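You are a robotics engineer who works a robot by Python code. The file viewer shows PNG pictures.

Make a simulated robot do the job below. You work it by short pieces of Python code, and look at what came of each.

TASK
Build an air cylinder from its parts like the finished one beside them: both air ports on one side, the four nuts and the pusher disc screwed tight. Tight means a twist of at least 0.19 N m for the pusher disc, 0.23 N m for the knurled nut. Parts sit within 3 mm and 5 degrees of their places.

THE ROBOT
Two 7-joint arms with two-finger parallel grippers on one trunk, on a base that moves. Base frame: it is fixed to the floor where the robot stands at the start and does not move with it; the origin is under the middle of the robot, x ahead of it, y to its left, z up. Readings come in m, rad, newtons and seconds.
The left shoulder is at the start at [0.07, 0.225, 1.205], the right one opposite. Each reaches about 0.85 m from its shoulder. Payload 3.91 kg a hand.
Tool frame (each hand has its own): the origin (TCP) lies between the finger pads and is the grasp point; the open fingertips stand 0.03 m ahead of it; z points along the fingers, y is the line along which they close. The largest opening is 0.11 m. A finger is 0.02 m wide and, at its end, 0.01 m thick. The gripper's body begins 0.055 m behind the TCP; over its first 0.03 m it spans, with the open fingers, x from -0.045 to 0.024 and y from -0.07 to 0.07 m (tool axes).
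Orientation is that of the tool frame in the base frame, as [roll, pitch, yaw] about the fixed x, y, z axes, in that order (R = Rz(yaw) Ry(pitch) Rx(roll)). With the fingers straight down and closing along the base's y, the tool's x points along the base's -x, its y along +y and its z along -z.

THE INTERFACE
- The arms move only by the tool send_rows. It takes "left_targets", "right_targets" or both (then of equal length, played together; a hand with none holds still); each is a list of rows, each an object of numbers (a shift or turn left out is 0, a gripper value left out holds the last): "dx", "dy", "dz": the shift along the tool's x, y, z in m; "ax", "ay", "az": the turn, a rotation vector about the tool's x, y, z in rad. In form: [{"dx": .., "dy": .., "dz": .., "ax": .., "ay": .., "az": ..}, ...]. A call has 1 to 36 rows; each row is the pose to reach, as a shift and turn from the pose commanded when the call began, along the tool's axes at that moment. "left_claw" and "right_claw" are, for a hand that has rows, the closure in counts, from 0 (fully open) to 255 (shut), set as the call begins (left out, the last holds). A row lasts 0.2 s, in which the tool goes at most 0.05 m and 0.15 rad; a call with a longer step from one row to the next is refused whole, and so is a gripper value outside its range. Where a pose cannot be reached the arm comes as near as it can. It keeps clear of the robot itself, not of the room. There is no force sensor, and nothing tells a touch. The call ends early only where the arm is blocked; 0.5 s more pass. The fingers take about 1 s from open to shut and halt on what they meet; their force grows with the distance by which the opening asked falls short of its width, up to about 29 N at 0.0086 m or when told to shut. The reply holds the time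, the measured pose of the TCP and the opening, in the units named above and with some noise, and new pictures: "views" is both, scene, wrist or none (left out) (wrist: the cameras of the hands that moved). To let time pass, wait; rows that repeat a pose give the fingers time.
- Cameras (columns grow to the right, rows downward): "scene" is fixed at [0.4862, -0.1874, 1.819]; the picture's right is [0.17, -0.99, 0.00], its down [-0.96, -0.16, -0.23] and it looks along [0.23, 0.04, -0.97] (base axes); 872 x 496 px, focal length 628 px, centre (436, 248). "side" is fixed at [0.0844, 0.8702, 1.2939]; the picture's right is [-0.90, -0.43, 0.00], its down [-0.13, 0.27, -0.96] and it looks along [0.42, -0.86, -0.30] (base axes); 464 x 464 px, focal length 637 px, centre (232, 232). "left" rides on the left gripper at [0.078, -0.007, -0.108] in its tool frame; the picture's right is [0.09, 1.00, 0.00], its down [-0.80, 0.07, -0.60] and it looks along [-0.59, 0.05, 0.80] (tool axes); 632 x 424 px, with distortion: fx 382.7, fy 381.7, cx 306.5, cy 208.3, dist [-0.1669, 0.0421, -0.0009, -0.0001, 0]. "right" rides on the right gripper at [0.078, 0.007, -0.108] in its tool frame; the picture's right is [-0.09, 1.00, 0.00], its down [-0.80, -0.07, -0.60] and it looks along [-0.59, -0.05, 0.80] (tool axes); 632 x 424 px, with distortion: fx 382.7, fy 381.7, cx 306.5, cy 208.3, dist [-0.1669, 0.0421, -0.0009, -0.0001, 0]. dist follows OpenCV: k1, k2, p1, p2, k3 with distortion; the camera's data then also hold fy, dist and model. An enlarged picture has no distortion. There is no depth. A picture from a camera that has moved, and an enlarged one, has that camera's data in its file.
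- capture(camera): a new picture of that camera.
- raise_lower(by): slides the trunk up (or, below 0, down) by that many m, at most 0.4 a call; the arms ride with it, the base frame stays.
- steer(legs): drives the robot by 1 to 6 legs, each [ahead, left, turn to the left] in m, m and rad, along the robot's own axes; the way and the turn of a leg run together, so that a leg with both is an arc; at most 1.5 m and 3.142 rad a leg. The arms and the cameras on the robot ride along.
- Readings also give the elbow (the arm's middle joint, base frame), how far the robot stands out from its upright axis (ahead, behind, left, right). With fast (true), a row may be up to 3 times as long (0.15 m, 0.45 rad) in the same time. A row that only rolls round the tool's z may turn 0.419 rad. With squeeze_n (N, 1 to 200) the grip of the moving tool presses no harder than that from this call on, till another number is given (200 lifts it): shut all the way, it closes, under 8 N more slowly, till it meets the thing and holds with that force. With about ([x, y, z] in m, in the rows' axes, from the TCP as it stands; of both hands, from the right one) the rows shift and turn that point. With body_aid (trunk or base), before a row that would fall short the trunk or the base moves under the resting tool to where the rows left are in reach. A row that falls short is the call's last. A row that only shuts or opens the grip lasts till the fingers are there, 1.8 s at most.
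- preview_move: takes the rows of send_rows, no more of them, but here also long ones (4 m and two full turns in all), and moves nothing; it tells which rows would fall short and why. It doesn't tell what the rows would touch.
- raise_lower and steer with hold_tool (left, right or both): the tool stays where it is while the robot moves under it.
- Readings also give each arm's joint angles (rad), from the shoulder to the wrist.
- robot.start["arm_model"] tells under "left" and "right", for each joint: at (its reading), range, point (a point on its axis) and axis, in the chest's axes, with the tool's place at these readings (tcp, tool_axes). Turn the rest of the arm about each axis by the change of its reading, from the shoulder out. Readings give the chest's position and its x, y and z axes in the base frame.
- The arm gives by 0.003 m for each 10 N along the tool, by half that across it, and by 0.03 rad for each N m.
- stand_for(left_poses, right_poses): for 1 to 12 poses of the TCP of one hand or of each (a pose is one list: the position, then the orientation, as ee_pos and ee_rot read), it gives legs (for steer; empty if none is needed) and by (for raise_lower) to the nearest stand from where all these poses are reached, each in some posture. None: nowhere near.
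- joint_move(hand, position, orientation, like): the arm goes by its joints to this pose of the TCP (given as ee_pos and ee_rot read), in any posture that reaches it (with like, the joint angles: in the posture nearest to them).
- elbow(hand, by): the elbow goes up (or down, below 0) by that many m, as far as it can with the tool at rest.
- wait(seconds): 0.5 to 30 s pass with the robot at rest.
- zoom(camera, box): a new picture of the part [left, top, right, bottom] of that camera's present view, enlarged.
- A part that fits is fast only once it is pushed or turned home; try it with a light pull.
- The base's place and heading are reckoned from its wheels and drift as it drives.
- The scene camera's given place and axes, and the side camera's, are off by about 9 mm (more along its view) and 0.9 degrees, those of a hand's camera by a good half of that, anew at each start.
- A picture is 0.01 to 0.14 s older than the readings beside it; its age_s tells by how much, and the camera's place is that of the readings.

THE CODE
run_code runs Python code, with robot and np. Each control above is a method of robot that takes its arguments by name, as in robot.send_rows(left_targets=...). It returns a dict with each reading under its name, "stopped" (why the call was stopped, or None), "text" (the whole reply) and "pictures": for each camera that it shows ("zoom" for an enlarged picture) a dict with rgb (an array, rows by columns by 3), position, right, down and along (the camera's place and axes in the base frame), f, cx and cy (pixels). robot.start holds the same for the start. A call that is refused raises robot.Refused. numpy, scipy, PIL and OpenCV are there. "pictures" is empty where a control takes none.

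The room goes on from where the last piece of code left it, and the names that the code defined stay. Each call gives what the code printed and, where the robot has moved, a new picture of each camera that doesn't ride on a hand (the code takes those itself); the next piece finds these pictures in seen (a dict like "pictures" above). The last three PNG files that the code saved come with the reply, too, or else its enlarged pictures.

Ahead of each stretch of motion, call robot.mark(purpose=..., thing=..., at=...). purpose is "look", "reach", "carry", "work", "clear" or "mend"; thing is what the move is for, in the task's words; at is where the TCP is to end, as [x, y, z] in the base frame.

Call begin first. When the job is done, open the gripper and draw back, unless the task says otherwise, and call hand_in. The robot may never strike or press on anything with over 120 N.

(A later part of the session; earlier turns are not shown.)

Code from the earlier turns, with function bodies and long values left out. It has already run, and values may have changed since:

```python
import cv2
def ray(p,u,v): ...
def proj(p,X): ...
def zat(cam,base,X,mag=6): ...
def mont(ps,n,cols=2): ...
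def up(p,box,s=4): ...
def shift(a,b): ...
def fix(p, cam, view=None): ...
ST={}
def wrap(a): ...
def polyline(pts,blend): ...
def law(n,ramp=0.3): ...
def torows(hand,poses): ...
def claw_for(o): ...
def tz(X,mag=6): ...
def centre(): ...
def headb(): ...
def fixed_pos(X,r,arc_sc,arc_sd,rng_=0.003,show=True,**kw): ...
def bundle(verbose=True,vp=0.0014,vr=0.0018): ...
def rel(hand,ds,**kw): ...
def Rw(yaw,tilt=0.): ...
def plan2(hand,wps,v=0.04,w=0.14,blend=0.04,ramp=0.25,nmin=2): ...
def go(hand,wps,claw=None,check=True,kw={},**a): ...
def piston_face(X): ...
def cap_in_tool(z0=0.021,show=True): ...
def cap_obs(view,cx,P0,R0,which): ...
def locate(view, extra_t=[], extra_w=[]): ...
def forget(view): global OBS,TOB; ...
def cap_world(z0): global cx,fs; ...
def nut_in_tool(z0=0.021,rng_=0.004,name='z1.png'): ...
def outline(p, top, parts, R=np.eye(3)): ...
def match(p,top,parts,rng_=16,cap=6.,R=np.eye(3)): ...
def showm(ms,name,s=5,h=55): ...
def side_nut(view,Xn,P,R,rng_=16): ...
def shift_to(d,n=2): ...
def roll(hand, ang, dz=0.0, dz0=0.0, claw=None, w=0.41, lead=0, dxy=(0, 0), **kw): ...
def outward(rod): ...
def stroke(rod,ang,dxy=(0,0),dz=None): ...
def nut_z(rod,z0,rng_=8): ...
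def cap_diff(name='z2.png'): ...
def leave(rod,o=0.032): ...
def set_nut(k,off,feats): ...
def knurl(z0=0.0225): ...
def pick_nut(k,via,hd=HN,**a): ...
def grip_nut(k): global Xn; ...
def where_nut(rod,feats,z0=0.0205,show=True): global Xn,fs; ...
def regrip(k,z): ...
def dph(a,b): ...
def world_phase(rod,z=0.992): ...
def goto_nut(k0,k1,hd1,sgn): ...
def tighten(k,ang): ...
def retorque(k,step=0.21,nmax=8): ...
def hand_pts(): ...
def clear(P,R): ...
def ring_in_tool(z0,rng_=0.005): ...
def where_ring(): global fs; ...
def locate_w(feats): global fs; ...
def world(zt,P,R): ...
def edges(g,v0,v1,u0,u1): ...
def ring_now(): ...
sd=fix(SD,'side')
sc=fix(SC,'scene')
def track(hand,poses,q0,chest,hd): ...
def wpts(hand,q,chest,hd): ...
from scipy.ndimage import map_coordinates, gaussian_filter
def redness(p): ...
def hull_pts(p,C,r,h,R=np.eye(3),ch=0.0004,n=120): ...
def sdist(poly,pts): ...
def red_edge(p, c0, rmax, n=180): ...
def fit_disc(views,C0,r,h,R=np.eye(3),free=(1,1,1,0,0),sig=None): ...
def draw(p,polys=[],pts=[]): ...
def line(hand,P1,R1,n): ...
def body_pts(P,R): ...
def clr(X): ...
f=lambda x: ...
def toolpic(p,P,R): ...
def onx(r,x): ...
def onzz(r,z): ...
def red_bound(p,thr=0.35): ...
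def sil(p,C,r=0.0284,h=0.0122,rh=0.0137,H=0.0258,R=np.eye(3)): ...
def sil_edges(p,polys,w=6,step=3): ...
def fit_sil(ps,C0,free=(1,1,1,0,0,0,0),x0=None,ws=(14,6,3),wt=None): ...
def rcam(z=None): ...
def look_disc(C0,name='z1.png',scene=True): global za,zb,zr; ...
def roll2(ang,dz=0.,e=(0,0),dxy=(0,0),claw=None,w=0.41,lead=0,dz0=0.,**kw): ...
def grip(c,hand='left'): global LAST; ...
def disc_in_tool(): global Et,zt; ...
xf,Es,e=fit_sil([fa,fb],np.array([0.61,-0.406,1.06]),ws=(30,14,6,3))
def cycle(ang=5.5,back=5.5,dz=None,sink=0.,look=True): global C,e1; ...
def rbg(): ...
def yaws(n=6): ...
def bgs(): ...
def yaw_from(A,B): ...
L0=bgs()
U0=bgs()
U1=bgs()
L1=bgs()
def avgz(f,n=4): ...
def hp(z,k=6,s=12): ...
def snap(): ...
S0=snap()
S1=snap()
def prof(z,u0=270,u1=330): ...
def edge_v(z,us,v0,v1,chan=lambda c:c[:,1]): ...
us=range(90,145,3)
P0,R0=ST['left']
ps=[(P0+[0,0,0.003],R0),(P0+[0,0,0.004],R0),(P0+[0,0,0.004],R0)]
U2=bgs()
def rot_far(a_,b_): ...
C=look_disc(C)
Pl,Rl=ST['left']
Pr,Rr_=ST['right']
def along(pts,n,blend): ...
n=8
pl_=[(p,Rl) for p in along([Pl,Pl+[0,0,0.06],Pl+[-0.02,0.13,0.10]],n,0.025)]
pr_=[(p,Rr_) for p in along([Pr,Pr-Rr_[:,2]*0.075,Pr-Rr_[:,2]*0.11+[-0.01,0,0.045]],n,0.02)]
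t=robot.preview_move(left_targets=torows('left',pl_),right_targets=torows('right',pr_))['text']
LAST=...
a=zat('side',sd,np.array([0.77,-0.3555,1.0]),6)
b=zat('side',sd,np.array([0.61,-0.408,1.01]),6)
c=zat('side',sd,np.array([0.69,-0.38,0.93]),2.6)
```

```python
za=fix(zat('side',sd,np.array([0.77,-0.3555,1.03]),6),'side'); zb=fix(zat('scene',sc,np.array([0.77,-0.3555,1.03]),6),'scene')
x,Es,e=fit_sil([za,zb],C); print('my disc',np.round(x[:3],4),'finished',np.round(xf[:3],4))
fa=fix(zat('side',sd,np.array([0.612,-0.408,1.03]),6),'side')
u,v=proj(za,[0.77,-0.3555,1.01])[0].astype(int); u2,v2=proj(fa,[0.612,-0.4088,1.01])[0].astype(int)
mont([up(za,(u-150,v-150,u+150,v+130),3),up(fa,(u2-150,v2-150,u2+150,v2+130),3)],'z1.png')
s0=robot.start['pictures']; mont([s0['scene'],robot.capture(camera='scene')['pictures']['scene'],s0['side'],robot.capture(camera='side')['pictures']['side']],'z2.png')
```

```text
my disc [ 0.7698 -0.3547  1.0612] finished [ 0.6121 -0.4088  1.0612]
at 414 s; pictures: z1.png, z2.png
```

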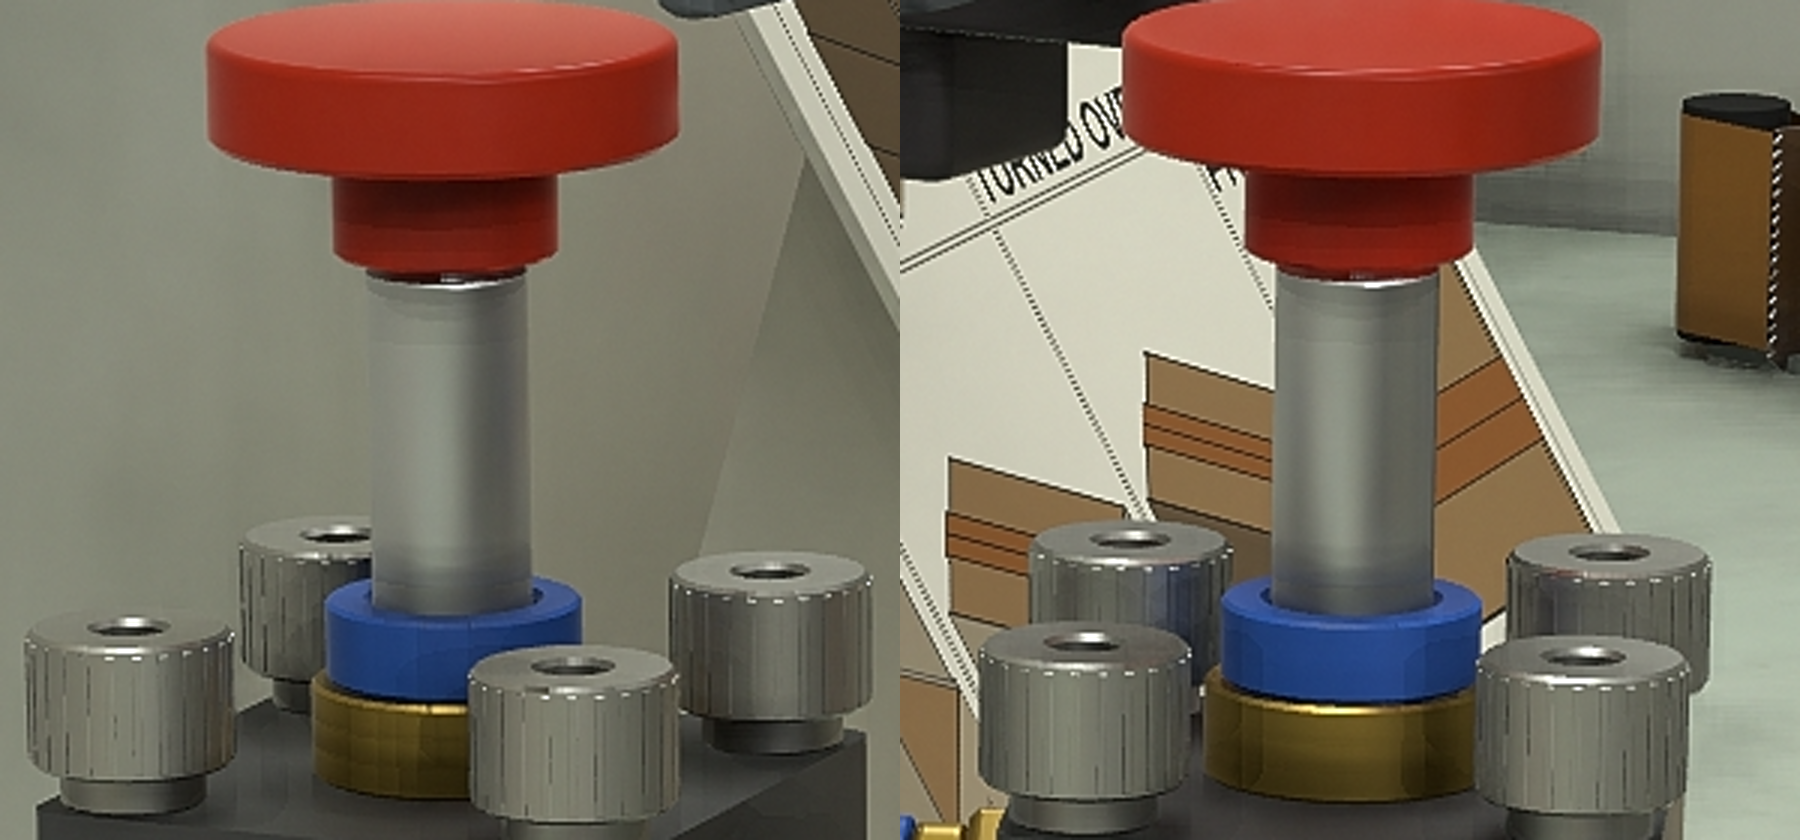

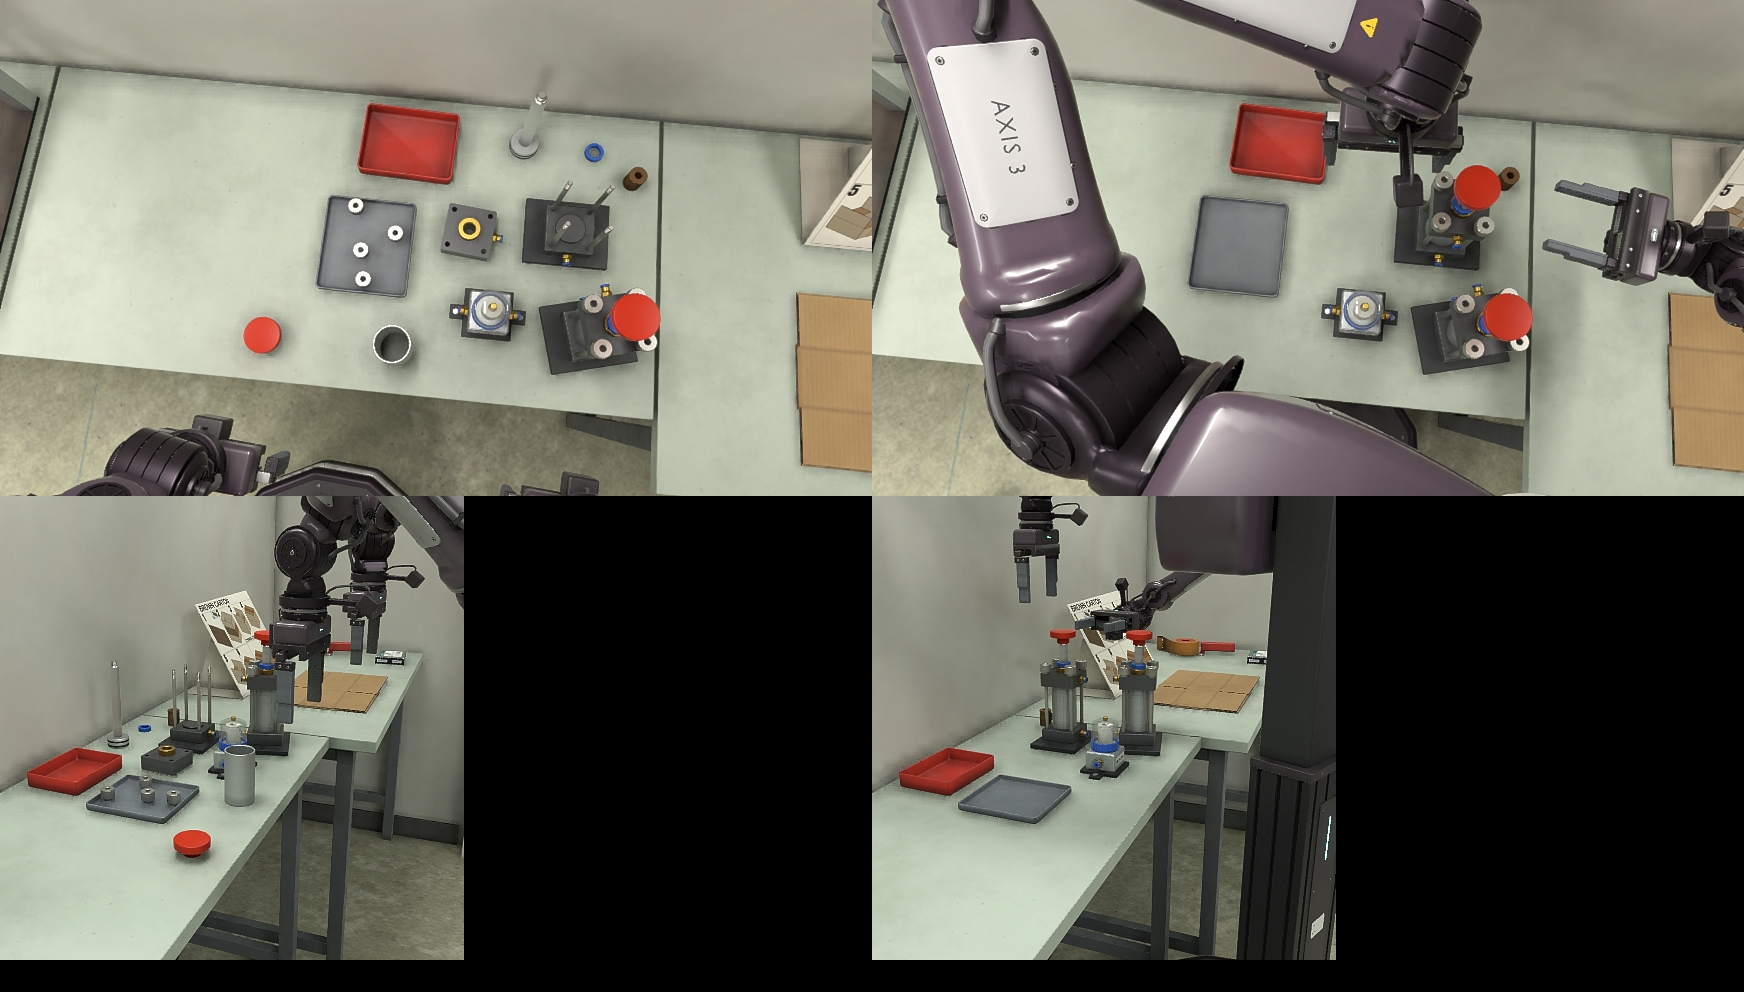

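Request:
hand_in()

```text
Handed in.
```

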